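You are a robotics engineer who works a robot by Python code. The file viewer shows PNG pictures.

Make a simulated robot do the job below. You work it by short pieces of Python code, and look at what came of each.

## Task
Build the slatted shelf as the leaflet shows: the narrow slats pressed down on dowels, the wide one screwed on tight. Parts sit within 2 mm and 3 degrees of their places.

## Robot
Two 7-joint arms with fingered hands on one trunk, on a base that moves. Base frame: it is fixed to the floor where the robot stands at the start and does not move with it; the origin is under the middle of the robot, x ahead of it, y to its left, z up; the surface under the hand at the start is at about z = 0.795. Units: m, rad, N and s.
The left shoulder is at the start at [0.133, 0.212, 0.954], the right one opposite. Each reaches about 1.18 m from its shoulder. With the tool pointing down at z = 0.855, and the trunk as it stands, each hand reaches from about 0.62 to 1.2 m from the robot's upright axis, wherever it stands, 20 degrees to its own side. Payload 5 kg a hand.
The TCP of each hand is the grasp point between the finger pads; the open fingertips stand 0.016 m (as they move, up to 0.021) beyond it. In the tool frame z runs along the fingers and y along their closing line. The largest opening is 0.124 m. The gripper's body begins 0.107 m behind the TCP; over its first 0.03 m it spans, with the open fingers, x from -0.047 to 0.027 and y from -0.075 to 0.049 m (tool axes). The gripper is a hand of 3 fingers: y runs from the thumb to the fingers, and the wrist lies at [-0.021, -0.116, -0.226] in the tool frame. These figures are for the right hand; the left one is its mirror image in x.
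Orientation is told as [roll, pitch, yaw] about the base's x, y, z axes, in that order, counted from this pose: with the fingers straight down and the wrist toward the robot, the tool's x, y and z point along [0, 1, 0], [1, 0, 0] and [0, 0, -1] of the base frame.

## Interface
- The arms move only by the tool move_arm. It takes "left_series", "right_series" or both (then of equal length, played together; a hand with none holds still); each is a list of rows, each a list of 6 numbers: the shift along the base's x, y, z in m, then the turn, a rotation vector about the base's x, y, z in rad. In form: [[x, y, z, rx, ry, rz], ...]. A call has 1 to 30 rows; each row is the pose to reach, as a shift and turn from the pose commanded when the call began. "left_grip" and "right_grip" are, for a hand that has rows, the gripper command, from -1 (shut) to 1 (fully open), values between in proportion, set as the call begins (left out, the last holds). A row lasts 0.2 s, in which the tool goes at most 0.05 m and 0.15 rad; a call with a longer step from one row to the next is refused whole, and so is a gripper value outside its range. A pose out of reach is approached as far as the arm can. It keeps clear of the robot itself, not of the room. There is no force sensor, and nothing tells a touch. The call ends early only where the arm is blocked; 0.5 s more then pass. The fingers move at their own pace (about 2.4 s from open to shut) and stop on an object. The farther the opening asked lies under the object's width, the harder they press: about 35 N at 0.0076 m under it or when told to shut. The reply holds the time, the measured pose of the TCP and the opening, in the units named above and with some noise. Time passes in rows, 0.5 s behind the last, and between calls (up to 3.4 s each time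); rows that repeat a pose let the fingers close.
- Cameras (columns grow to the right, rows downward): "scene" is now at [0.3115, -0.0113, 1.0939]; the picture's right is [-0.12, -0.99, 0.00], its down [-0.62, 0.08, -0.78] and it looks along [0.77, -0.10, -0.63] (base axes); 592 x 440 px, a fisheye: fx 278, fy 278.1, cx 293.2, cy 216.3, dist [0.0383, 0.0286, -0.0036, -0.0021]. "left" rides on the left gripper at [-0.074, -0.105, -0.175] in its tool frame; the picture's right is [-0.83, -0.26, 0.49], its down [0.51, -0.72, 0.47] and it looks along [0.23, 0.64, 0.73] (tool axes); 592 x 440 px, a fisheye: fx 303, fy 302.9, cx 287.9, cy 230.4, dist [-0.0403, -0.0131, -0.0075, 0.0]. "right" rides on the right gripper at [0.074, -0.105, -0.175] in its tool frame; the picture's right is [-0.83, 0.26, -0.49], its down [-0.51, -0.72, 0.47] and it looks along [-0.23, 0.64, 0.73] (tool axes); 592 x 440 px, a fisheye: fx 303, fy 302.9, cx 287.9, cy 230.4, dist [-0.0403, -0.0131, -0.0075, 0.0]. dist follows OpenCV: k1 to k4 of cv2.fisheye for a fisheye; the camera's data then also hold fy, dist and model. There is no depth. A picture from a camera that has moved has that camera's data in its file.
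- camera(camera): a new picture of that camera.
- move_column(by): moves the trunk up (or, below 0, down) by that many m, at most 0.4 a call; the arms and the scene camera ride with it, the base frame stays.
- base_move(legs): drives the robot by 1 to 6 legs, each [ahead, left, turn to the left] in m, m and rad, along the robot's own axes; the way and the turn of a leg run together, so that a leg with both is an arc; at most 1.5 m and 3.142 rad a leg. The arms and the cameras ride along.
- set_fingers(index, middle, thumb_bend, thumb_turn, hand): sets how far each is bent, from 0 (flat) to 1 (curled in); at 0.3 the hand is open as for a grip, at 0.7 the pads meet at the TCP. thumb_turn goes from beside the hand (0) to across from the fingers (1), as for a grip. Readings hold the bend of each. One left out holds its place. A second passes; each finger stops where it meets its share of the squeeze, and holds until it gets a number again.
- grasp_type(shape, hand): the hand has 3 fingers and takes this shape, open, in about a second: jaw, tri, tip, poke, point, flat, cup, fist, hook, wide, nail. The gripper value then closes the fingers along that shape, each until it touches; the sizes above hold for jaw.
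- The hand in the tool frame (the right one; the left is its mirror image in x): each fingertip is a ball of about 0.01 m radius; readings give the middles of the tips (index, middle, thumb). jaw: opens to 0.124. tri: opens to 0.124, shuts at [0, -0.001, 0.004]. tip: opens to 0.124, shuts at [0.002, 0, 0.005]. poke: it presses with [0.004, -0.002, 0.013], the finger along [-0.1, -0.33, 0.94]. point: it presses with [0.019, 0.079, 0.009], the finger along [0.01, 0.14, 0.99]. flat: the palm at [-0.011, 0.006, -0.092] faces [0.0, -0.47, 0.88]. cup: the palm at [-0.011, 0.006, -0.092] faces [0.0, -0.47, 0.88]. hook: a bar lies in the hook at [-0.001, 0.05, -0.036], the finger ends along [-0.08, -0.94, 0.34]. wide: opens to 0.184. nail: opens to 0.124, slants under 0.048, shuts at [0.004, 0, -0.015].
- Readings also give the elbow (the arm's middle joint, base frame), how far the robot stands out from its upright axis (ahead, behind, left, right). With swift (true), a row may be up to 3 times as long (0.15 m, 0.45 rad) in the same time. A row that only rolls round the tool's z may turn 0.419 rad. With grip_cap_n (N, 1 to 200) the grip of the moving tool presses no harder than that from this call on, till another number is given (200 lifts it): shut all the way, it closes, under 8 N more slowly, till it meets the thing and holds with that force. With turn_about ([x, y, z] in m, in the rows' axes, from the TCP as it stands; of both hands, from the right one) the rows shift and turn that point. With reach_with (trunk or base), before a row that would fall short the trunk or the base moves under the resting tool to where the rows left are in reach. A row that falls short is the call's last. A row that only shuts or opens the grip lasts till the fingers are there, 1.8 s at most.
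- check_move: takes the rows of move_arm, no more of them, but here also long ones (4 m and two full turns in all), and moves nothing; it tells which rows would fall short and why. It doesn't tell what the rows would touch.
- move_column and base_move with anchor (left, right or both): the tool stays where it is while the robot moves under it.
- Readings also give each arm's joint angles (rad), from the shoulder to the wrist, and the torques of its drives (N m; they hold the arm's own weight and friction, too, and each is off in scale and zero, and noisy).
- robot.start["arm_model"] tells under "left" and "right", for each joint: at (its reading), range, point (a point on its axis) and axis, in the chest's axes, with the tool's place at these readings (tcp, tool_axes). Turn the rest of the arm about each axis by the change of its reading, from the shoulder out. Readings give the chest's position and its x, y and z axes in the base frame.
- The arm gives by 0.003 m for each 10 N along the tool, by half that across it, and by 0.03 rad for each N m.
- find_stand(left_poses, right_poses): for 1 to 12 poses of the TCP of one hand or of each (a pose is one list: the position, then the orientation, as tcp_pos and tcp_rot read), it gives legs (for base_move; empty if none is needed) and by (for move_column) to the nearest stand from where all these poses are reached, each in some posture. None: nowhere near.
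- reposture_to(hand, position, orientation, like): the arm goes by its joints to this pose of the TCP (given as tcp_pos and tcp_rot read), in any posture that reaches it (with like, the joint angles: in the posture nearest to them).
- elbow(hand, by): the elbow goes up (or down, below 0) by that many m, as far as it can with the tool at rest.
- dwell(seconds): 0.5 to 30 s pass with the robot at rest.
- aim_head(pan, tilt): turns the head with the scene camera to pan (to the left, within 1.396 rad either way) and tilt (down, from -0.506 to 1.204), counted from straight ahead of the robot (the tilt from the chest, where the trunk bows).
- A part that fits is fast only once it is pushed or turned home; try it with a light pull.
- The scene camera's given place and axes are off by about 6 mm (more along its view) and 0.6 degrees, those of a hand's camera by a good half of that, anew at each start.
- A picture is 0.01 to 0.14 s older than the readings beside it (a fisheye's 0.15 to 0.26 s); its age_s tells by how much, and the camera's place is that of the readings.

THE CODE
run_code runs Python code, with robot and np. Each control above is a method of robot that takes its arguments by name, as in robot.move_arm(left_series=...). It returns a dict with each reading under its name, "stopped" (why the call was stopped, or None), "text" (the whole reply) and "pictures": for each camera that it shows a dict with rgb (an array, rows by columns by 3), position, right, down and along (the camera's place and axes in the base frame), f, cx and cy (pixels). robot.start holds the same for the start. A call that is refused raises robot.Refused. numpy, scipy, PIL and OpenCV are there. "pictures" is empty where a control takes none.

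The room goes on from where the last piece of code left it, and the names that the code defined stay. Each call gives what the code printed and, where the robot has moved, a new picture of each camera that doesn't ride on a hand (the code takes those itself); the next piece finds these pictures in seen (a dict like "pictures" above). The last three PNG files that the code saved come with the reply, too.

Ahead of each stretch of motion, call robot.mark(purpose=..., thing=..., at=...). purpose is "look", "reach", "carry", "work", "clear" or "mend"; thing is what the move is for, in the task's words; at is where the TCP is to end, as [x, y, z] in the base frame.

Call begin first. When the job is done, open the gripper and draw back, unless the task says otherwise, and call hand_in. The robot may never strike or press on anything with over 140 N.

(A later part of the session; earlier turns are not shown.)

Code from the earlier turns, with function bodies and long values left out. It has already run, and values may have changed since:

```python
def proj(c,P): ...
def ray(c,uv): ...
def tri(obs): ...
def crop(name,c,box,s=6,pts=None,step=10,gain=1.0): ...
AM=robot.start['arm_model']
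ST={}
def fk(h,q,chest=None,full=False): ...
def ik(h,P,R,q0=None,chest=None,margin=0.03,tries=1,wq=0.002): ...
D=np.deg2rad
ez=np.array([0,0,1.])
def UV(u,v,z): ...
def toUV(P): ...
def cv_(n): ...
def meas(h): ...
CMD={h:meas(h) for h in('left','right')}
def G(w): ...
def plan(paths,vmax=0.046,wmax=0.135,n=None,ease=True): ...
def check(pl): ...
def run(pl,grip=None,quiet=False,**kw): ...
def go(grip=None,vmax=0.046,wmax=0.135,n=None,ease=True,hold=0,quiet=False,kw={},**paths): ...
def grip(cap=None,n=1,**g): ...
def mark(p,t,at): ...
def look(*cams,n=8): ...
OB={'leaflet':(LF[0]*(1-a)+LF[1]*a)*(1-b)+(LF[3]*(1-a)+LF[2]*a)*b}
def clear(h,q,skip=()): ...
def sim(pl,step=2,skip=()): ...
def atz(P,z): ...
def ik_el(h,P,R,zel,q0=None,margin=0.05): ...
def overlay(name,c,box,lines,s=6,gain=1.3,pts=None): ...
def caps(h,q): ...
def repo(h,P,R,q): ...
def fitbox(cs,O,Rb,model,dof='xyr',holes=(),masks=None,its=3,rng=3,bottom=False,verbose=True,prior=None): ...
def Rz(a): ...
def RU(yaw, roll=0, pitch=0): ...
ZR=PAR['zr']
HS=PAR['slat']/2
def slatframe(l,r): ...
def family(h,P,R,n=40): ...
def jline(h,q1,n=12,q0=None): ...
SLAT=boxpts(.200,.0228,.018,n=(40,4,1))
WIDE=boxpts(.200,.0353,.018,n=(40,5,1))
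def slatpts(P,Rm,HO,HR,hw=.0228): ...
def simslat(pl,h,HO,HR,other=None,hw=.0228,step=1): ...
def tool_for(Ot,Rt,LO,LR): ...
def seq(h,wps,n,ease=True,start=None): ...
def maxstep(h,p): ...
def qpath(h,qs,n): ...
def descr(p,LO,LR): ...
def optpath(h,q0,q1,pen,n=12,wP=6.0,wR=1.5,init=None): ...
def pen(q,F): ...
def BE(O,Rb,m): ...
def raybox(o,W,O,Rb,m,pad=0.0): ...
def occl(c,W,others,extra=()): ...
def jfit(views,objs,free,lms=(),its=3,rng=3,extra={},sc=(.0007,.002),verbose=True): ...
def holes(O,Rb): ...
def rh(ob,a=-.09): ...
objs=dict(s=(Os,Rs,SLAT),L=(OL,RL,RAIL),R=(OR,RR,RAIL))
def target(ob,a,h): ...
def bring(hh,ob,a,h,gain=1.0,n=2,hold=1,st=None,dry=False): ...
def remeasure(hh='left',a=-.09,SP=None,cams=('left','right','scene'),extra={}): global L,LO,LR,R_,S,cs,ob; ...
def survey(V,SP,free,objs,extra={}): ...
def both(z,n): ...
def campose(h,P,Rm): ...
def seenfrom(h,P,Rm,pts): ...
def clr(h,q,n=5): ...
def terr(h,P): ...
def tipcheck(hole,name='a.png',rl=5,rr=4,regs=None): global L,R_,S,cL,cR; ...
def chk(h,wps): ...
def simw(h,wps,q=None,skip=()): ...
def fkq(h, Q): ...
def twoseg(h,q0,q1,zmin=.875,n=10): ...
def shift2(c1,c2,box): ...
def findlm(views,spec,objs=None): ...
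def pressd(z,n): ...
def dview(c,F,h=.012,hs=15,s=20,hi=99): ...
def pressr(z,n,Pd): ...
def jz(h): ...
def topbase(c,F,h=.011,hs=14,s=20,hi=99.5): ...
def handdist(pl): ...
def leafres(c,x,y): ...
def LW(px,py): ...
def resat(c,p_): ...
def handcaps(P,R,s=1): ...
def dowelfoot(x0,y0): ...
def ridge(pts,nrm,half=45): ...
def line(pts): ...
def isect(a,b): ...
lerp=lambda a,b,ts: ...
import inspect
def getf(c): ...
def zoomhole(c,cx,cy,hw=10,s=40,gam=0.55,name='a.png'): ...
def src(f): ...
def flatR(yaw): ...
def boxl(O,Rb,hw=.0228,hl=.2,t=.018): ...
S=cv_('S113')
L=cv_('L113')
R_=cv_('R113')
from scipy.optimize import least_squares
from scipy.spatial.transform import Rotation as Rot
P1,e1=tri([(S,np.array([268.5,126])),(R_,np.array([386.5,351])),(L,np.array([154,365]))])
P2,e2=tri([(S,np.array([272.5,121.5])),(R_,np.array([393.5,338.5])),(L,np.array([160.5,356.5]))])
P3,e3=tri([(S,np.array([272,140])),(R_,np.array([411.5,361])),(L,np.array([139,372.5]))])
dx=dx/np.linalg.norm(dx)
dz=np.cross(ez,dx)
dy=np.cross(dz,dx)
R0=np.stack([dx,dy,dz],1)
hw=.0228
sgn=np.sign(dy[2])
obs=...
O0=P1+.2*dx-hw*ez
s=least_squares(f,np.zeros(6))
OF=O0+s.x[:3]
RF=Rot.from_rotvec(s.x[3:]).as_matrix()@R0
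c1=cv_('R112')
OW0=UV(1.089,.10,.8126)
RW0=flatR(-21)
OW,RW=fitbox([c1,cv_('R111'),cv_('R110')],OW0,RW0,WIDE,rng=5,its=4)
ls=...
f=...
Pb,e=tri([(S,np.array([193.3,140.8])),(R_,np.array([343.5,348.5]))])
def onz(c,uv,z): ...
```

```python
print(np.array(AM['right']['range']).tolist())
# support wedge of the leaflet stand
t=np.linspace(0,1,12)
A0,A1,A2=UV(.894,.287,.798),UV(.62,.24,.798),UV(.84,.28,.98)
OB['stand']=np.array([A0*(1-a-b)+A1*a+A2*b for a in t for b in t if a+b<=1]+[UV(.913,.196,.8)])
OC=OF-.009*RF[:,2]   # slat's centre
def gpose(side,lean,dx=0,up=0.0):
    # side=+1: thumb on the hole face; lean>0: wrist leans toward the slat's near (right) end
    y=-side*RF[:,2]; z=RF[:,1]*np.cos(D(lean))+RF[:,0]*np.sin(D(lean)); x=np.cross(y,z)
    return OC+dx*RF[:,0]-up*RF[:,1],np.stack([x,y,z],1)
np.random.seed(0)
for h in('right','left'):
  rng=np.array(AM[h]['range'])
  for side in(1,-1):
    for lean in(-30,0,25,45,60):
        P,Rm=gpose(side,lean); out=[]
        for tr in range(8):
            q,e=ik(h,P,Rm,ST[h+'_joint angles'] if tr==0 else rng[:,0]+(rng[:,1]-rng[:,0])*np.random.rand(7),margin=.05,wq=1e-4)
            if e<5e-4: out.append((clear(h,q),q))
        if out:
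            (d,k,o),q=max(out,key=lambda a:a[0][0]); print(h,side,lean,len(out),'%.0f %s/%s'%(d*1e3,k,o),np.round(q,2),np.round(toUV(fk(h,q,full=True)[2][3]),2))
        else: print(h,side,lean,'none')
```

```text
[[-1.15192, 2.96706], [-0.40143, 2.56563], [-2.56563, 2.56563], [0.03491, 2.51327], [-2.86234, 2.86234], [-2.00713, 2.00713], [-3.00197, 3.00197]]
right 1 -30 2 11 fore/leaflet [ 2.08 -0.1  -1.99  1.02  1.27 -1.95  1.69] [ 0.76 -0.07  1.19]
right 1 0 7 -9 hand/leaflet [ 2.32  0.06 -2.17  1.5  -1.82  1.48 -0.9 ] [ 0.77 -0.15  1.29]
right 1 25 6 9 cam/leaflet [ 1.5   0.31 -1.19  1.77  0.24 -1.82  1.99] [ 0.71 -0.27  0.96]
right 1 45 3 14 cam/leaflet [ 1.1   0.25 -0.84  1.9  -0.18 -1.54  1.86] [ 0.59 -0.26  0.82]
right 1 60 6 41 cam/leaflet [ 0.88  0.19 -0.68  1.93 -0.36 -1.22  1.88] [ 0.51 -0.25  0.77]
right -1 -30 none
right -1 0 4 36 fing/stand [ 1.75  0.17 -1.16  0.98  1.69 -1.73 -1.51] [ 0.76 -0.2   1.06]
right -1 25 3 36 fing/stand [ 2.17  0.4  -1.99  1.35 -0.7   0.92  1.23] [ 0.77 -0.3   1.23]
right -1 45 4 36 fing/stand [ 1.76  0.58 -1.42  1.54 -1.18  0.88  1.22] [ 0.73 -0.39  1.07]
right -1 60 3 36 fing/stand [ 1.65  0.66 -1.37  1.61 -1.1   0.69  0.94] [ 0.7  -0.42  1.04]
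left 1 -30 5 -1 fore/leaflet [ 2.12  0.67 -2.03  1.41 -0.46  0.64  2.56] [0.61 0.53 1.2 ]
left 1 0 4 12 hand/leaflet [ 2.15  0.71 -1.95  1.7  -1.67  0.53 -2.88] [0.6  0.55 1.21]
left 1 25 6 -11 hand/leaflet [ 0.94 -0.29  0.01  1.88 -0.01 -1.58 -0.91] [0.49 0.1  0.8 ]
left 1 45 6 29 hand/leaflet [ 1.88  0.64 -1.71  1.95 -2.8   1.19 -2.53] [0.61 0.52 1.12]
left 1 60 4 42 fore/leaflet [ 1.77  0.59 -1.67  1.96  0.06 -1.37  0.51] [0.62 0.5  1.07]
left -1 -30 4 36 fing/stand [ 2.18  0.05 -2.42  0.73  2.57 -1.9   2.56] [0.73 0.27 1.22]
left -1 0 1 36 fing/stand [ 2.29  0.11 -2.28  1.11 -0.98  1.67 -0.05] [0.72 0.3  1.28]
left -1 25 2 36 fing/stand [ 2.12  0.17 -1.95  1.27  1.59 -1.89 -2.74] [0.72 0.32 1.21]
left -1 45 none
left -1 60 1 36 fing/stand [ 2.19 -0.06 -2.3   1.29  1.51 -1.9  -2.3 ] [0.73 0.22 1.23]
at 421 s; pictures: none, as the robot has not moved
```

```python
def rr(a,b): return np.degrees(np.linalg.norm(Rot.from_matrix(a@b.T).as_rotvec()))
def walk(h,wps,q=None,start=None,show=1,vmax=.04,wmax=.13):
    sv=CMD[h]
    if start is not None: CMD[h]=start
    p=plan({h:wps},vmax=vmax,wmax=wmax,ease=False)[h]; CMD[h]=sv
    q=np.array(ST[h+'_joint angles']) if q is None else q
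    rng=np.array(AM[h]['range'])
    for i,(P,Rm) in enumerate(p):
        q1,e=ik(h,P,Rm,q,margin=0.02,wq=.001); dq=np.abs(q1-q).max(); q=q1
        if i%show==0 or i==len(p)-1:
            d,k,o=clear(h,q); print(i,np.round(toUV(P),3),np.round(q,2),'dq %.2f e %.1f'%(dq,e*1e3),'%.0f %s/%s'%(d*1e3,k,o[:2]),'el',np.round(toUV(fk(h,q,full=True)[2][3]),2))
    return q,p
Pg,Rg=gpose(-1,15,up=.004)
print(toUV(Pg),rr(Rg,CMD['right'][1]))
Ppre=Pg-.07*Rg[:,2]
qg,p=walk('right',[(Ppre,Rg),(Pg,Rg)],show=2)
```

```text
[0.9732 0.1459 0.855 ] 157.49431949724865
0 [ 0.827 -0.046  1.05 ] [ 0.99  1.23 -0.78  2.23  0.91  0.06  1.73] dq 0.41 e 0.0 210 fing/le el [ 0.46 -0.63  1.06]
2 [ 0.841 -0.02   1.048] [ 1.49  1.21 -1.29  2.1   0.51  0.26  2.01] dq 0.19 e 0.0 180 fing/le el [ 0.53 -0.62  1.1 ]
4 [0.855 0.004 1.044] [ 1.71  1.13 -1.48  1.97  0.25  0.42  2.12] dq 0.12 e 0.0 151 fing/le el [ 0.58 -0.59  1.12]
6 [0.869 0.026 1.038] [ 1.83  1.02 -1.57  1.84  0.07  0.58  2.13] dq 0.08 e 0.0 124 fing/le el [ 0.62 -0.56  1.13]
8 [0.882 0.047 1.03 ] [ 1.91  0.92 -1.61  1.71 -0.07  0.73  2.1 ] dq 0.08 e 0.0 100 fing/le el [ 0.66 -0.52  1.15]
10 [0.895 0.066 1.019] [ 1.97  0.81 -1.64  1.59 -0.19  0.88  2.03] dq 0.07 e 0.0 77 fing/le el [ 0.69 -0.48  1.16]
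12 [0.909 0.083 1.006] [ 2.03  0.71 -1.67  1.49 -0.31  1.    1.94] dq 0.06 e 0.0 58 fing/le el [ 0.72 -0.44  1.18]
14 [0.922 0.099 0.991] [ 2.07  0.61 -1.69  1.4  -0.43  1.1   1.83] dq 0.06 e 0.0 46 fing/le el [ 0.74 -0.4   1.19]
16 [0.935 0.113 0.972] [ 2.11  0.53 -1.72  1.34 -0.55  1.17  1.71] dq 0.06 e 0.0 44 fing/le el [ 0.76 -0.36  1.21]
18 [0.948 0.126 0.951] [ 2.14  0.45 -1.76  1.31 -0.67  1.2   1.59] dq 0.06 e 0.0 41 fing/le el [ 0.77 -0.33  1.22]
20 [0.961 0.137 0.927] [ 2.17  0.39 -1.81  1.31 -0.81  1.2   1.48] dq 0.07 e 0.0 31 fing/le el [ 0.77 -0.3   1.23]
22 [0.973 0.146 0.855] [ 2.08  0.34 -1.83  1.23 -0.85  1.16  1.4 ] dq 0.05 e 0.0 39 fing/st el [ 0.78 -0.28  1.19]
at 421 s; pictures: none, as the robot has not moved
```

```python
OLr,RLr=objs['L'][:2]; ORr,RRr=objs['R'][:2]
def railpt(a): return OLr+a*RLr[:,0],ORr+a*RRr[:,0]
print([toUV(x) for x in railpt(.09)],[toUV(x) for x in railpt(-.09)])
DL,DR=railpt(.09); bx=(DL-DR)*[1,1,0]; bx/=np.linalg.norm(bx); ax_=np.cross(bx,ez); print(toUV(bx),toUV(ax_))
MID=(railpt(0)[0]+railpt(0)[1])/2; MID=atz(MID,ZR)
GO=(OF-Pg)@Rg; GR=Rg.T@RF     # slat in hand
def tippose(sgn,apiv,th,dz=0):
    # slat stands on its edge across the rails, hole face toward sgn*ax_, tipped by th about the lower edge of the hole face
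    n=sgn*ax_*np.cos(D(th))-ez*np.sin(D(th)); y=-(ez*np.cos(D(th))+sgn*ax_*np.sin(D(th))); x=np.cross(y,n)
    Rb=np.stack([x,y,n],1); O=MID+apiv*ax_+dz*ez-.0228*y
    return O,Rb
for sgn,apiv in((-1,.062),(1,-.02)):
    print('---',sgn)
    Pl=Pg+[0,0,.06]
    W=[(Pl,Rg)]
    Pt,Rt=tool_for(*tippose(sgn,apiv,0,.05),GO,GR)
    if sgn==1: W.append((UV(1.05,0,.94),Rz(D(-70))@Rg))
    W+=[(Pt,Rt),tool_for(*tippose(sgn,apiv,45,.02),GO,GR),tool_for(*tippose(sgn,apiv,45,0),GO,GR)]
    q,p=walk('right',W,q=qg,start=(Pg,Rg),show=3)
    Oc=MID+(apiv+sgn*.0228)*ax_
    yaw=180 if sgn==-1 else 0
    print('regrip'); q2,p=walk('right',[(atz(Oc,.90),RU(yaw+2)),(atz(Oc,.85),RU(yaw+2)),(atz(MID+.09*ax_,.87),RU(yaw+2))],q=q,start=p[-1],show=3)
```

```text
[array([0.9293, 0.0617, 0.8349]), array([ 0.9398, -0.2477,  0.8349])] [array([0.7494, 0.0548, 0.8349]), array([ 0.7599, -0.2545,  0.8349])]
[-0.0339  0.9994  0.    ] [0.9994 0.0339 0.    ]
--- -1
0 [0.973 0.146 0.893] [ 2.13  0.35 -1.82  1.25 -0.84  1.19  1.43] dq 0.04 e 0.0 37 fing/le el [ 0.78 -0.28  1.21]
3 [0.959 0.076 0.915] [ 2.14  0.45 -1.79  1.3  -0.82  1.38  1.18] dq 0.09 e 0.0 94 fing/le el [ 0.77 -0.33  1.22]
6 [ 0.934 -0.035  0.913] [ 2.14  0.62 -1.8   1.41 -0.84  1.53  0.94] dq 0.08 e 0.0 201 fing/le el [ 0.74 -0.4   1.22]
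9 [ 0.911 -0.095  0.911] [ 2.16  0.75 -1.8   1.56 -0.96  1.57  0.74] dq 0.11 e 0.0 259 fing/le el [ 0.71 -0.46  1.22]
12 [ 0.898 -0.096  0.901] [ 2.2   0.88 -1.82  1.88 -1.29  1.29  0.88] dq 0.12 e 0.0 259 fing/le el [ 0.68 -0.51  1.23]
15 [ 0.894 -0.095  0.86 ] [ 2.15  0.94 -1.88  2.08 -1.72  1.09  1.08] dq 0.12 e 0.0 258 hand/le el [ 0.66 -0.53  1.21]
regrip
0 [ 0.891 -0.095  0.876] [ 2.18  0.9  -1.86  2.01 -1.55  1.19  1.03] dq 0.17 e 0.0 256 hand/le el [ 0.67 -0.52  1.22]
3 [ 0.885 -0.095  0.898] [ 2.19  0.76 -1.83  1.77 -1.19  1.49  0.96] dq 0.10 e 0.0 246 hand/le el [ 0.71 -0.46  1.23]
6 [ 0.884 -0.095  0.875] [ 2.13  0.64 -1.86  1.53 -1.    1.7   0.93] dq 0.05 e 0.0 238 hand/le el [ 0.74 -0.41  1.21]
8 [ 0.935 -0.093  0.87 ] [ 2.11  0.56 -1.86  1.34 -1.01  1.75  0.83] dq 0.12 e 0.0 248 hand/le el [ 0.75 -0.38  1.21]
--- 1
0 [0.973 0.146 0.895] [ 2.13  0.35 -1.82  1.25 -0.84  1.19  1.43] dq 0.05 e 0.0 37 fing/le el [ 0.78 -0.28  1.21]
3 [0.986 0.121 0.928] [ 2.21  0.45 -1.87  1.37 -0.86  1.    1.73] dq 0.11 e 0.0 55 fing/le el [ 0.77 -0.33  1.25]
6 [1.02  0.057 0.937] [ 2.3   0.56 -1.98  1.46 -0.93  0.8   2.06] dq 0.11 e 0.0 125 fing/le el [ 0.75 -0.38  1.28]
9 [1.047 0.005 0.94 ] [ 2.42  0.6  -2.16  1.54 -1.06  0.6   2.49] dq 0.17 e 0.0 188 fing/le el [ 0.73 -0.4   1.32]
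12 [ 1.023 -0.012  0.938] [ 2.67  0.46 -2.55  1.67 -1.07  0.33  2.98] dq 0.15 e 23.2 203 fing/le el [ 0.71 -0.35  1.42]
15 [ 0.922 -0.053  0.929] [ 2.7   0.65 -2.55  1.78 -0.97  0.4   2.98] dq 0.08 e 135.9 234 fing/le el [ 0.67 -0.43  1.41]
18 [ 0.83  -0.091  0.917] [ 2.68  0.9  -2.55  1.89 -0.94  0.4   2.98] dq 0.08 e 246.0 289 fing/le el [ 0.62 -0.53  1.35]
21 [ 0.819 -0.098  0.907] [ 2.62  0.8  -2.55  1.77 -0.77  0.57  2.98] dq 0.15 e 271.0 290 fing/st el [ 0.66 -0.49  1.36]
24 [ 0.834 -0.097  0.894] [ 2.54  0.56 -2.55  1.52 -0.66  0.97  2.98] dq 0.13 e 229.7 278 fing/st el [ 0.72 -0.39  1.36]
26 [ 0.837 -0.097  0.86 ] [ 2.43  0.46 -2.55  1.37 -0.63  1.13  2.98] dq 0.06 e 206.8 266 fing/st el [ 0.75 -0.35  1.32]
regrip
0 [ 0.84  -0.097  0.876] [ 2.49  0.54 -2.55  1.47 -0.62  1.    2.98] dq 0.13 e 213.9 273 fing/st el [ 0.73 -0.38  1.34]
3 [ 0.846 -0.096  0.898] [ 2.57  0.79 -2.55  1.72 -0.65  0.55  2.98] dq 0.16 e 226.0 277 fing/st el [ 0.67 -0.49  1.34]
6 [ 0.847 -0.096  0.878] [ 2.48  0.99 -2.55  1.92 -0.71  0.02  2.98] dq 0.15 e 218.7 276 fing/st el [ 0.62 -0.56  1.28]
9 [ 0.935 -0.093  0.87 ] [ 2.62  0.65 -2.52  2.07  0.84 -0.84  1.84] dq 0.09 e 0.0 201 cam/le el [ 0.69 -0.43  1.38]
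at 421 s; pictures: none, as the robot has not moved
```

```python
Pg,Rg=gpose(-1,12,up=.012)
Ppre=Pg-.048*Rg[:,2]; print(toUV(Pg),toUV(Ppre))
from scipy.spatial.transform import Slerp
def sl(Ra,Rb,t): return Slerp([0,1],Rot.from_matrix(np.stack([Ra,Rb])))(t).as_matrix()
R0_=CMD['right'][1]
wr=[(UV(.90,-.05,1.03),sl(R0_,Rg,.35)),(UV(.975,.04,.975),sl(R0_,Rg,.75)),(Ppre+[0,0,.012],sl(R0_,Rg,.98)),(Ppre,Rg)]
wl=[(UV(.81,.22,1.16),RU(0,-68)),(UV(.80,.33,1.19),RU(0,-45))]
pr=seq('right',wr,24); pll=seq('left',wl,12); pll=pll+[pll[-1]]*(24-12)
pl=dict(right=pr,left=pll)
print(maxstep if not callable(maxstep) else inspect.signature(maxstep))
check(pl); sim(pl); ql,qr=handdist(pl)
```

```text
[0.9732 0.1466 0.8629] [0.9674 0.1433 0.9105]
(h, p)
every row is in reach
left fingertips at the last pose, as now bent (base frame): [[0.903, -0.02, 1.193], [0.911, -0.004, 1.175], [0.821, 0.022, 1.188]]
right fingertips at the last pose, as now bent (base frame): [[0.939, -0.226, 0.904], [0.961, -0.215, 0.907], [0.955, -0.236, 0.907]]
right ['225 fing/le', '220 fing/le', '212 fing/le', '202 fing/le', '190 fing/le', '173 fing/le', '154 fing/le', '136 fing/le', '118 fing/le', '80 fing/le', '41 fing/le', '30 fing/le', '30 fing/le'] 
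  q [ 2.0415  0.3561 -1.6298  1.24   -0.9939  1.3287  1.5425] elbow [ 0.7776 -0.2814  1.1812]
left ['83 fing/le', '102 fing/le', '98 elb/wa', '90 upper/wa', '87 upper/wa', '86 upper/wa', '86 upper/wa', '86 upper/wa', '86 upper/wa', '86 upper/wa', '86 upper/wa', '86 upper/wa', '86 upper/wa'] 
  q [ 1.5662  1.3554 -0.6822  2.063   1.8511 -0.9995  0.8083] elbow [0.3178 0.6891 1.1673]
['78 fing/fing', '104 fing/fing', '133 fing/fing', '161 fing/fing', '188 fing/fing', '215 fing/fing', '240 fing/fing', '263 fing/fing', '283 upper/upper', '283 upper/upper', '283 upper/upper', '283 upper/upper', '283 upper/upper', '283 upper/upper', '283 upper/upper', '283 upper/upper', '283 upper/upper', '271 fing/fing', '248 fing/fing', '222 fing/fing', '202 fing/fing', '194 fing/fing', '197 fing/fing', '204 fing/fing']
at 421 s; pictures: scene
```

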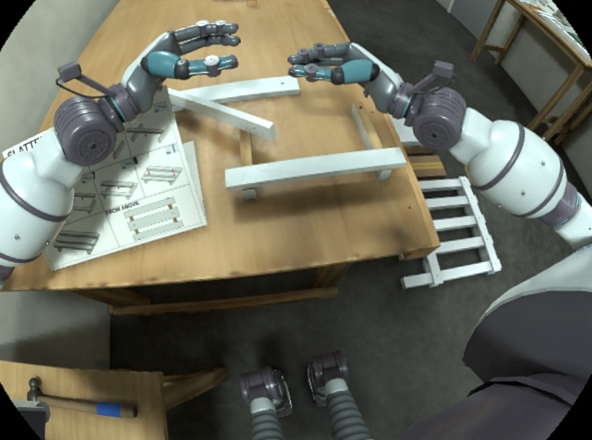

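```python
mark('mend','second narrow slat',Pg)
pl={h:p+[p[-1]] for h,p in pl.items()}
run(pl,dict(right=G(.05)))
S,L,R_=look('scene','left','right')
S,L,R_=cv_(S),cv_(L),cv_(R_)
ls=boxl(OF,RF)+boxl(OW,RW,hw=.0353)
overlay('a.png',R_,(0,0,592,440),ls,s=2); overlay('b.png',L,(0,0,592,440),ls,s=2);
```

```text
right t 426.9 uv [0.9694 0.1425 0.9091] rpy [ -7.22   2.81 119.  ] err mm [ 2.  -0.8 -1.4] mrad [-2.   4.9  1.2] w 0.0487 
   q [ 2.075  0.349 -1.698  1.229 -0.932  1.302  1.513] elbow uv [ 0.78   -0.2812  1.1976] tq [38.49 -0.75 13.52 -1.87  1.53  0.12  0.17]
left t 426.9 uv [0.7995 0.3289 1.1906] rpy [-45.09   0.   -22.  ] err mm [-0.5 -1.1  0.6] mrad [-1.6  0.  -0. ] w 0.071 
   q [ 1.681  1.382 -0.822  2.065  1.88  -0.96   0.794] elbow uv [0.3126 0.6896 1.1815] tq [32.32 15.58 25.55 -1.71  0.53  1.89  0.18]
['S114', 'L114', 'R114']
at 427 s; pictures: scene, a.png, b.png
```

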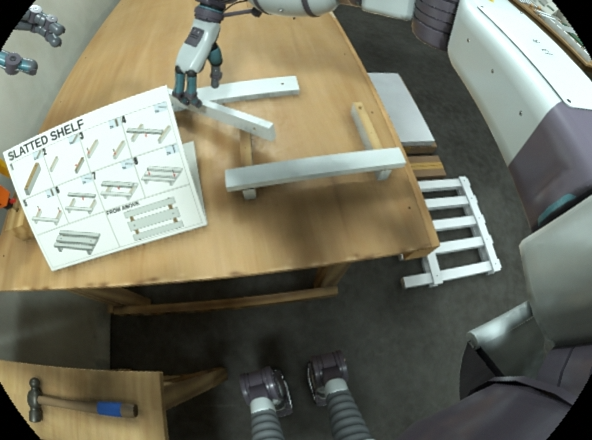

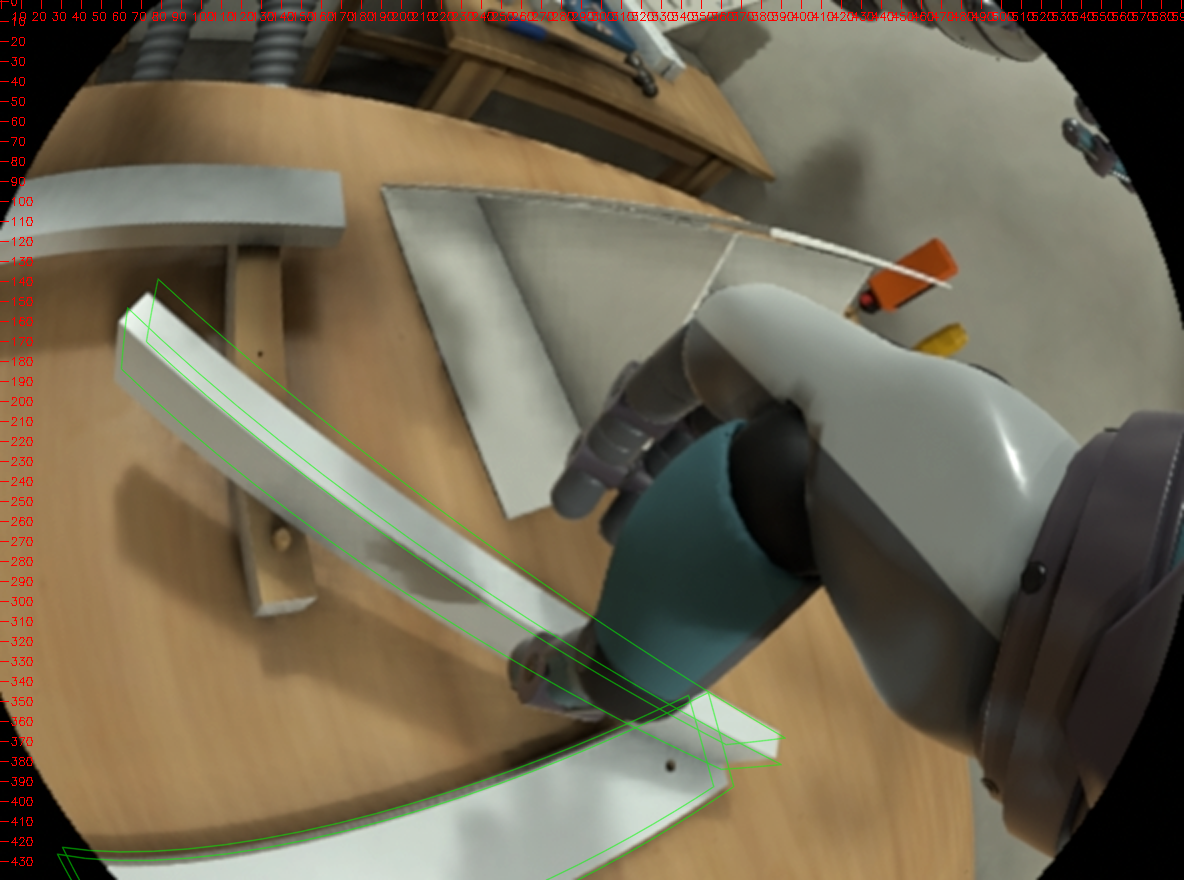

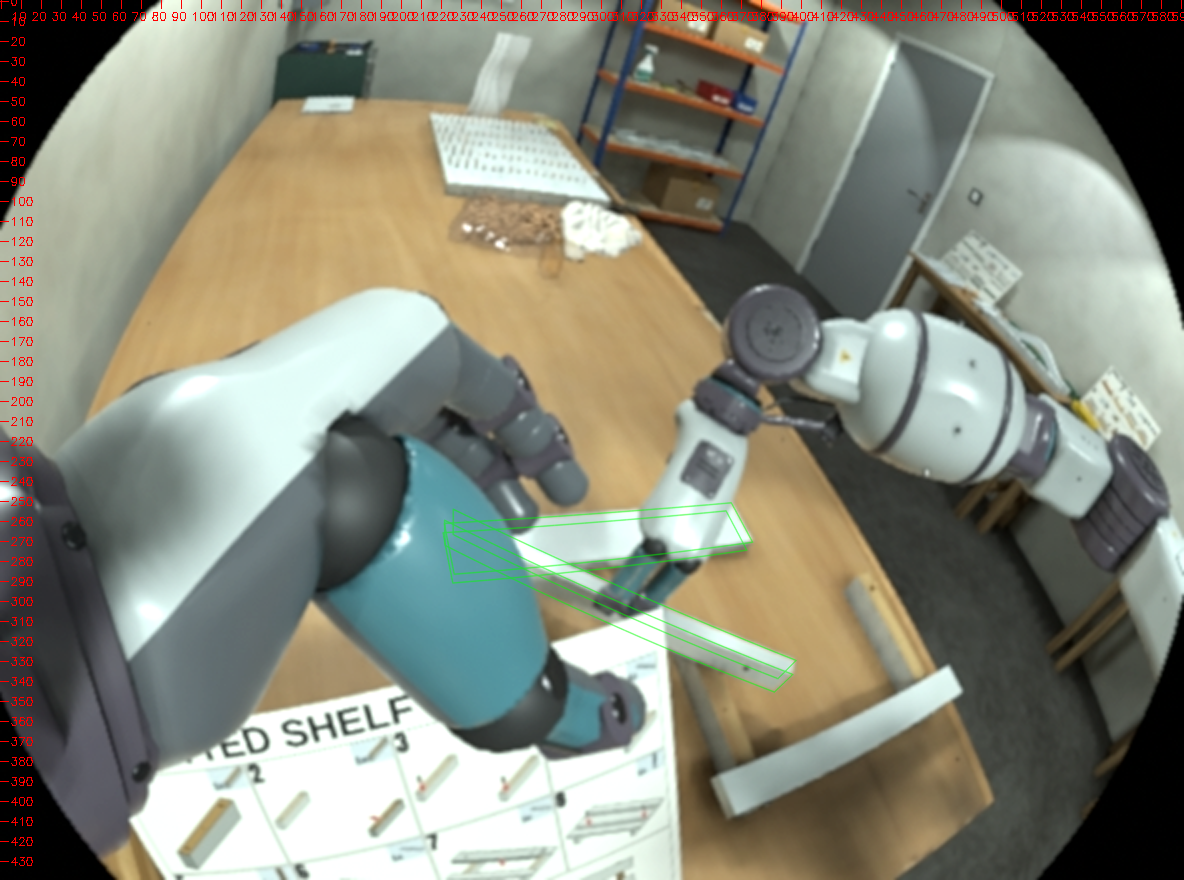

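```python
obs2=[(R_,[-.2,-hw,0],[73.5,146]),(R_,[-.2,-hw,-.018],[59,160.5]),(R_,[-.2,hw,-.018],[57,190]),(R_,[.2,-hw,0],[389.5,366.5]),(R_,[.2,-hw,-.018],[387.5,378.5])]
def f(x):
    Rr=Rot.from_rotvec(x[3:]).as_matrix()@RF
    return np.r_[np.concatenate([proj(c,OF+x[:3]+Rr@np.array(p))-np.array(uv) for c,p,uv in obs2]),x[:3]/.003,x[3:]/.02]
s=least_squares(f,np.zeros(6)); print(np.round(s.fun,1)); 
O1=OF+s.x[:3]; R1=Rot.from_rotvec(s.x[3:]).as_matrix()@RF
O1,R1=fitbox([R_],O1,R1,SLAT,dof='all',bottom=True)
print((O1-OF)@RF*1e3, Rot.from_matrix(RF.T@R1).as_rotvec()*1e3)
overlay('a.png',R_,(40,130,420,400),boxl(O1,R1),s=3);
```

```text
[ 0.2 -0.4 -0.1  0.2 -0.2  0.   0.1 -0.5  0.2  0.7 -0.  -0.3 -1.3  0.1  0.2  1.1]
[(112, np.float64(0.06))] sd [0.35 0.36 0.16 2.11 1.46 2.71]
[-1.5439  5.3566  0.147 ] [ -7.1786 -19.053   -6.3876]
at 427 s; pictures: a.png
```

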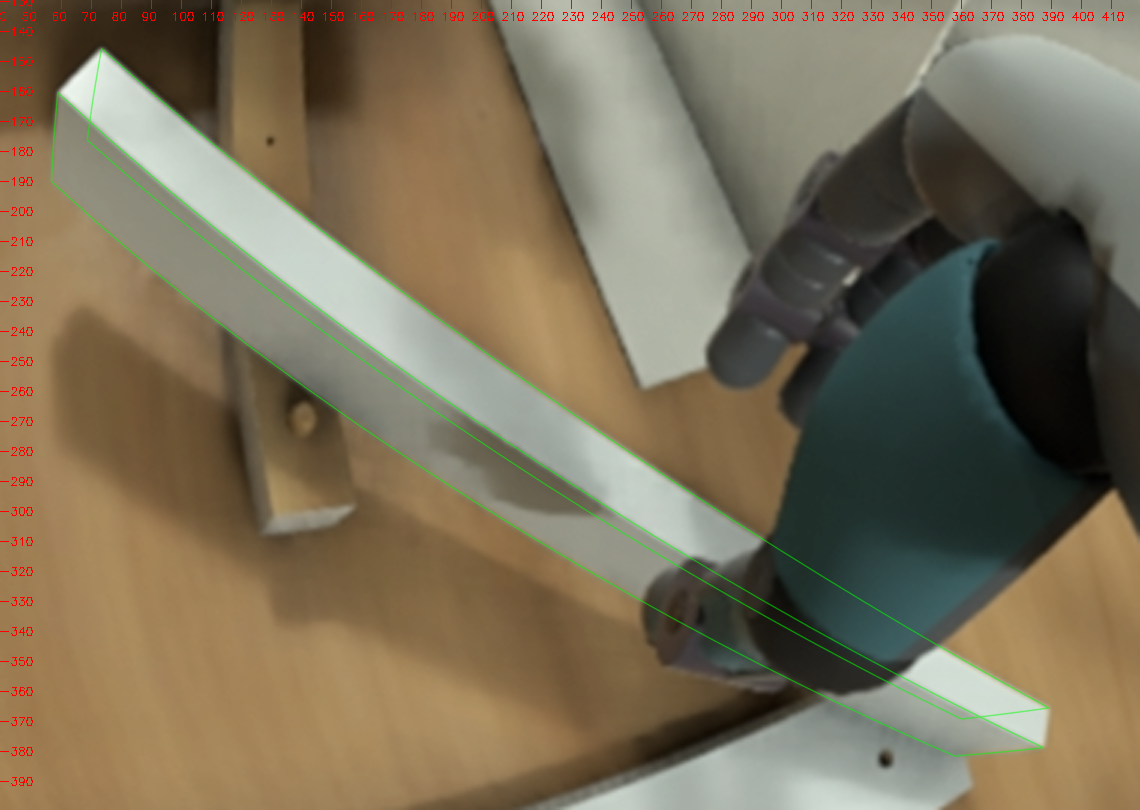

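```python
OF,RF=O1,R1; OC=OF-.009*RF[:,2]
Pg,Rg=gpose(-1,12,up=.010)
P,Rm=meas('right'); print(toUV(Pg),rr(Rg,CMD['right'][1]))
mark('mend','second narrow slat',Pg)
go(right=[(Pg,Rg)],vmax=.018)
grip(cap=4,right=-1); print(ST['right_fingertips'])
grip(cap=200,right=-1); print(ST['right_fingertips'])
R_=cv_(look('right')); P,Rm=meas('right')
O1,R1=fitbox([R_],OF,RF,SLAT,dof='all',bottom=True,rng=5,its=4)
GO=(O1-P)@Rm; GR=Rm.T@R1
print(np.round((P+np.array(ST['right_fingertips'])@Rm.T-O1)@R1*1e3,1))
overlay('a.png',R_,(0,60,460,420),boxl(O1,R1),s=3);
```

```text
[0.9721 0.145  0.8558] 1.2226335936264179
right t 428.3 uv [0.9715 0.1429 0.8565] rpy [ -7.45   3.09 120.03] err mm [-0.6 -2.   0.7] mrad [-2.7  6.2 -0.5] w 0.0487 
   q [ 2.014  0.326 -1.714  1.187 -0.963  1.276  1.456] elbow uv [ 0.78   -0.2669  1.1677] tq [37.6  -1.41 12.78  0.2   1.23  0.03  0.08]
right t 430.1 uv [0.9712 0.1443 0.8563] rpy [ -7.56   3.09 120.03] err mm [-0.8 -0.6  0.5] mrad [-1.1  5.  -0.4] w 0.0149 
   q [ 2.014  0.326 -1.714  1.187 -0.963  1.274  1.456] elbow uv [ 0.7782 -0.2697  1.1687] tq [37.31 -0.46 12.91 -0.63  1.28  0.12  0.08]
[[0.0084, 0.0164, 0.0051], [-0.0154, 0.0153, 0.0047], [-0.0011, -0.018, 0.0036]]
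right t 430.8 uv [0.9713 0.1442 0.8559] rpy [ -7.45   3.09 120.03] err mm [-0.8 -0.8  0.1] mrad [-2.7  6.2 -0.5] w 0.0137 
   q [ 2.014  0.326 -1.714  1.185 -0.963  1.274  1.454] elbow uv [ 0.7782 -0.2697  1.1687] tq [38.25 -1.56 12.41 -0.9   1.52  0.18  0.19]
[[0.0067, 0.0138, 0.0051], [-0.0143, 0.014, 0.0037], [-0.0001, -0.0165, 0.0031]]
['R115']
[(107, np.float64(0.07))] sd [0.34 0.2  0.12 1.89 1.2  1.66]
[[ -6.   -1.4   6.7]
 [ 14.3  -6.9   7.7]
 [  1.6  -4.7 -23.3]]
at 431 s; pictures: scene, a.png
```

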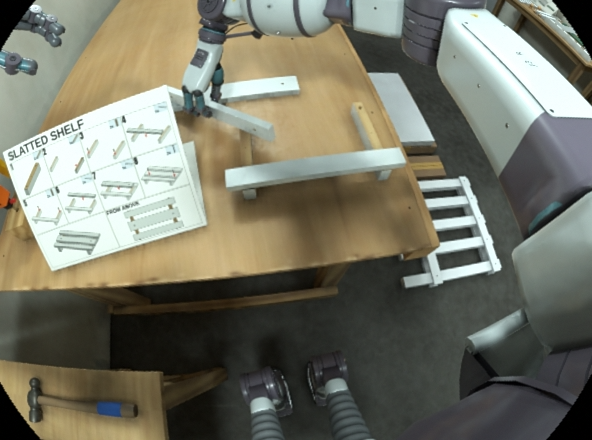

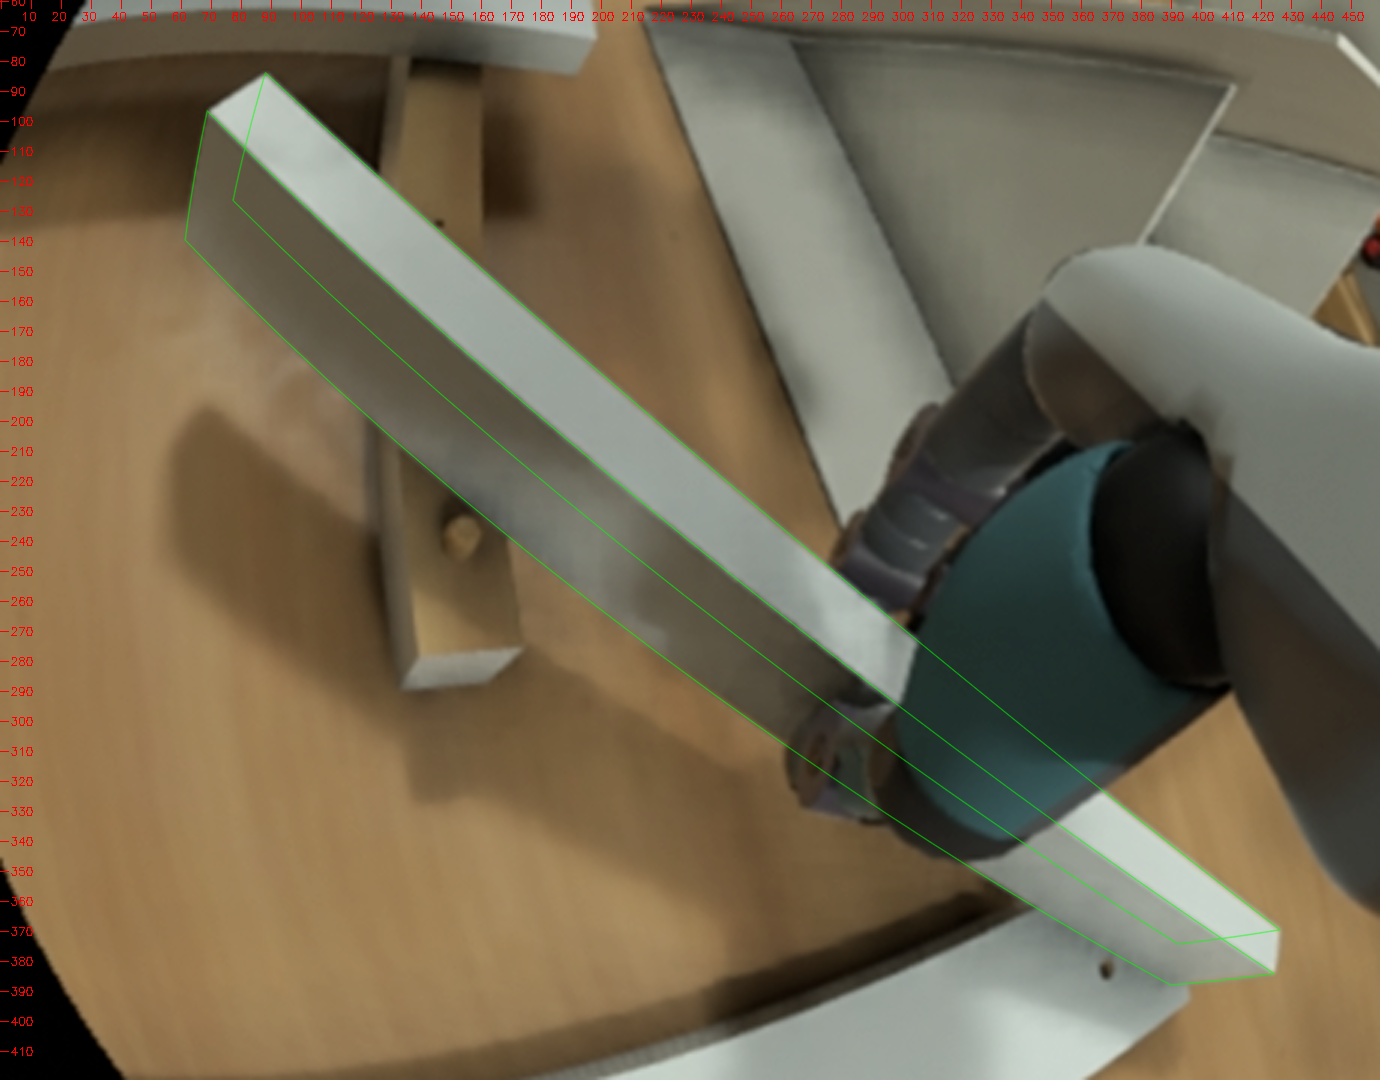

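```python
OB['leaflet']=np.vstack([OB['leaflet'],OB.pop('stand')])
Pt0,Rt0=tool_for(*tippose(-1,.063,45,0),GO,GR)
mark('mend','second narrow slat',Pt0)
go(right=[(Pg+UV(.008,-.008,.03)-UV(0,0,0),Rg)],vmax=.012,hold=1)
R_=cv_(look('right')); P,Rm=meas('right')
O1,R1=fitbox([R_],P+Rm@GO,Rm@GR,SLAT,dof='all',bottom=True,rng=5,its=4)
print('change',np.round(((O1-P)@Rm-GO)*1e3,2),np.round(Rot.from_matrix((Rm.T@R1)@GR.T).as_rotvec()*1e3,1))
GO=(O1-P)@Rm; GR=Rm.T@R1
overlay('a.png',R_,(0,60,460,420),boxl(O1,R1),s=2);
def slatpose(O,Rb): return tool_for(O,Rb,GO,GR)
Pa,Ra=slatpose(*tippose(-1,.063,0,.04)); Pb,Rb_=slatpose(*tippose(-1,.063,30,.02))
W=[(UV(.985,.05,.905),sl(Rg,Ra,.35)),(UV(.94,-.05,.905),sl(Rg,Ra,.85)),(Pb,Rb_),slatpose(*tippose(-1,.063,45,.006))]
pl=plan(dict(right=W),vmax=.025,wmax=.085); print(len(pl['right'])); check(pl); sim(pl); simslat(pl,'right',GO,GR)
```

```text
right t 431.9 uv [0.9801 0.1383 0.8848] rpy [ -7.51   3.27 120.03] err mm [-0.   1.3 -1. ] mrad [-3.7  3.3 -0.4] w 0.0119 
   q [ 2.044  0.335 -1.698  1.18  -0.949  1.312  1.457] elbow uv [ 0.7799 -0.2696  1.1824] tq [39.17 -0.44 13.23 -0.53  1.5  -0.06  0.23]
['R116']
[(115, np.float64(0.1))] sd [0.41 0.21 0.14 1.99 1.38 1.79]
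change [-1.06  0.3  -0.08] [  4.8 -12.1  70.4]
20
every row is in reach
right fingertips at the last pose, as now bent (base frame): [[0.783, -0.425, 0.854], [0.786, -0.405, 0.855], [0.805, -0.424, 0.877]]
right ['74 fing/le', '119 fing/le', '164 fing/le', '206 fing/le', '229 hand/le', '239 hand/le', '248 hand/le', '252 hand/le', '250 hand/le', '247 hand/le', '247 hand/le'] 
  q [ 2.076   0.8966 -1.7794  2.0824 -1.7903  1.2737  1.1024] elbow [ 0.6705 -0.516   1.1951]
 0 tcp [0.983 0.125 0.89 ] zmin 0.850 leaflet 111
 1 tcp [0.985 0.104 0.896] zmin 0.857 leaflet 126
 2 tcp [0.987 0.081 0.901] zmin 0.863 leaflet 138
 3 tcp [0.986 0.057 0.905] zmin 0.867 leaflet 145
 4 tcp [0.982 0.035 0.905] zmin 0.868 leaflet 143
 5 tcp [0.974 0.012 0.905] zmin 0.869 leaflet 135
 6 tcp [ 0.964 -0.009  0.905] zmin 0.870 leaflet 122
 7 tcp [ 0.953 -0.03   0.905] zmin 0.871 leaflet 106
 8 tcp [ 0.943 -0.046  0.905] zmin 0.872 leaflet 96
 9 tcp [ 0.935 -0.057  0.905] zmin 0.873 leaflet 95
10 tcp [ 0.927 -0.066  0.903] zmin 0.872 leaflet 98
11 tcp [ 0.92  -0.075  0.9  ] zmin 0.869 leaflet 100
12 tcp [ 0.913 -0.083  0.897] zmin 0.865 leaflet 103
13 tcp [ 0.907 -0.089  0.893] zmin 0.861 leaflet 105
14 tcp [ 0.902 -0.093  0.888] zmin 0.857 leaflet 106
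15 tcp [ 0.898 -0.095  0.884] zmin 0.854 leaflet 106
16 tcp [ 0.895 -0.096  0.879] zmin 0.851 leaflet 105
17 tcp [ 0.893 -0.096  0.874] zmin 0.846 leaflet 103
18 tcp [ 0.892 -0.096  0.87 ] zmin 0.843 leaflet 101
19 tcp [ 0.891 -0.095  0.867] zmin 0.841 leaflet 100
at 432 s; pictures: scene, a.png
```

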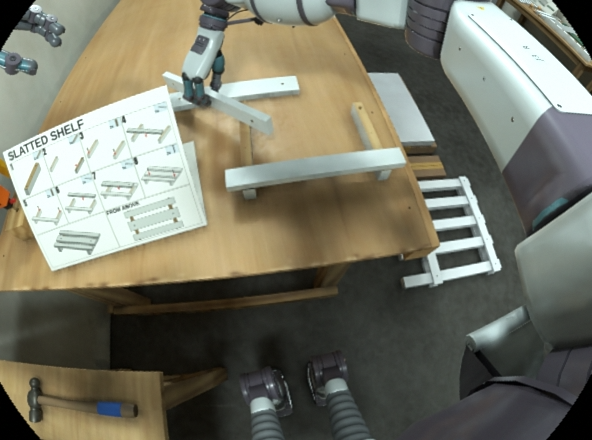

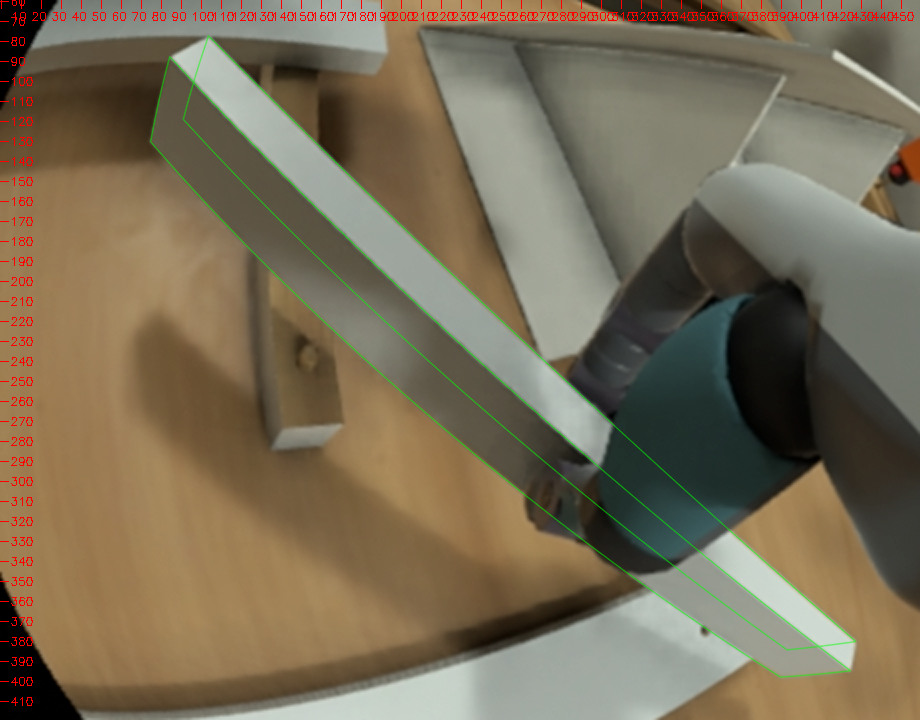

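```python
Pb,Rb_=slatpose(*tippose(-1,.061,28,.028))
W=[(UV(.985,.05,.908),sl(Rg,Ra,.35)),(UV(.94,-.05,.91),sl(Rg,Ra,.85)),(Pb,Rb_),slatpose(*tippose(-1,.061,45,.012))]
go(right=W,vmax=.025,wmax=.085,hold=1)
S,L,R_=[cv_(c) for c in look('scene','left','right')]; P,Rm=meas('right')
O1,R1=fitbox([R_],P+Rm@GO,Rm@GR,SLAT,dof='all',bottom=True,rng=6,its=4)
print('change',np.round(((O1-P)@Rm-GO)*1e3,2),np.round(Rot.from_matrix((Rm.T@R1)@GR.T).as_rotvec()*1e3,1))
fr=boxl(*objs['s'][:2])+boxl(*objs['L'][:2],hw=.0125,hl=.115,t=.04)+boxl(*objs['R'][:2],hw=.0125,hl=.115,t=.04)
overlay('a.png',R_,(0,0,592,440),boxl(O1,R1)+fr,s=2); overlay('b.png',S,(190,40,440,220),boxl(O1,R1),s=5,gain=1);overlay('c.png',L,(300,200,520,430),boxl(O1,R1),s=4,gain=1);
```

```text
right t 436.3 uv [ 0.8885 -0.0949  0.874 ] rpy [ -4.24  45.03 169.08] err mm [-0.7  0.3  0.6] mrad [1.2 0.9 0.6] w 0.0115 
   q [ 2.105  0.897 -1.805  2.089 -1.775  1.264  1.107] elbow uv [ 0.6678 -0.5163  1.2089] tq [27.1  -0.37 13.81  0.82 -0.43  0.07 -0.04]
['S117', 'L117', 'R117']
[(24, np.float64(0.39))] sd [1.58 0.57 0.33 5.66 4.87 7.25]
change [16.67  4.19  2.29] [ 14.1 -75.7  66. ]
at 436 s; pictures: scene, a.png, b.png, c.png
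```

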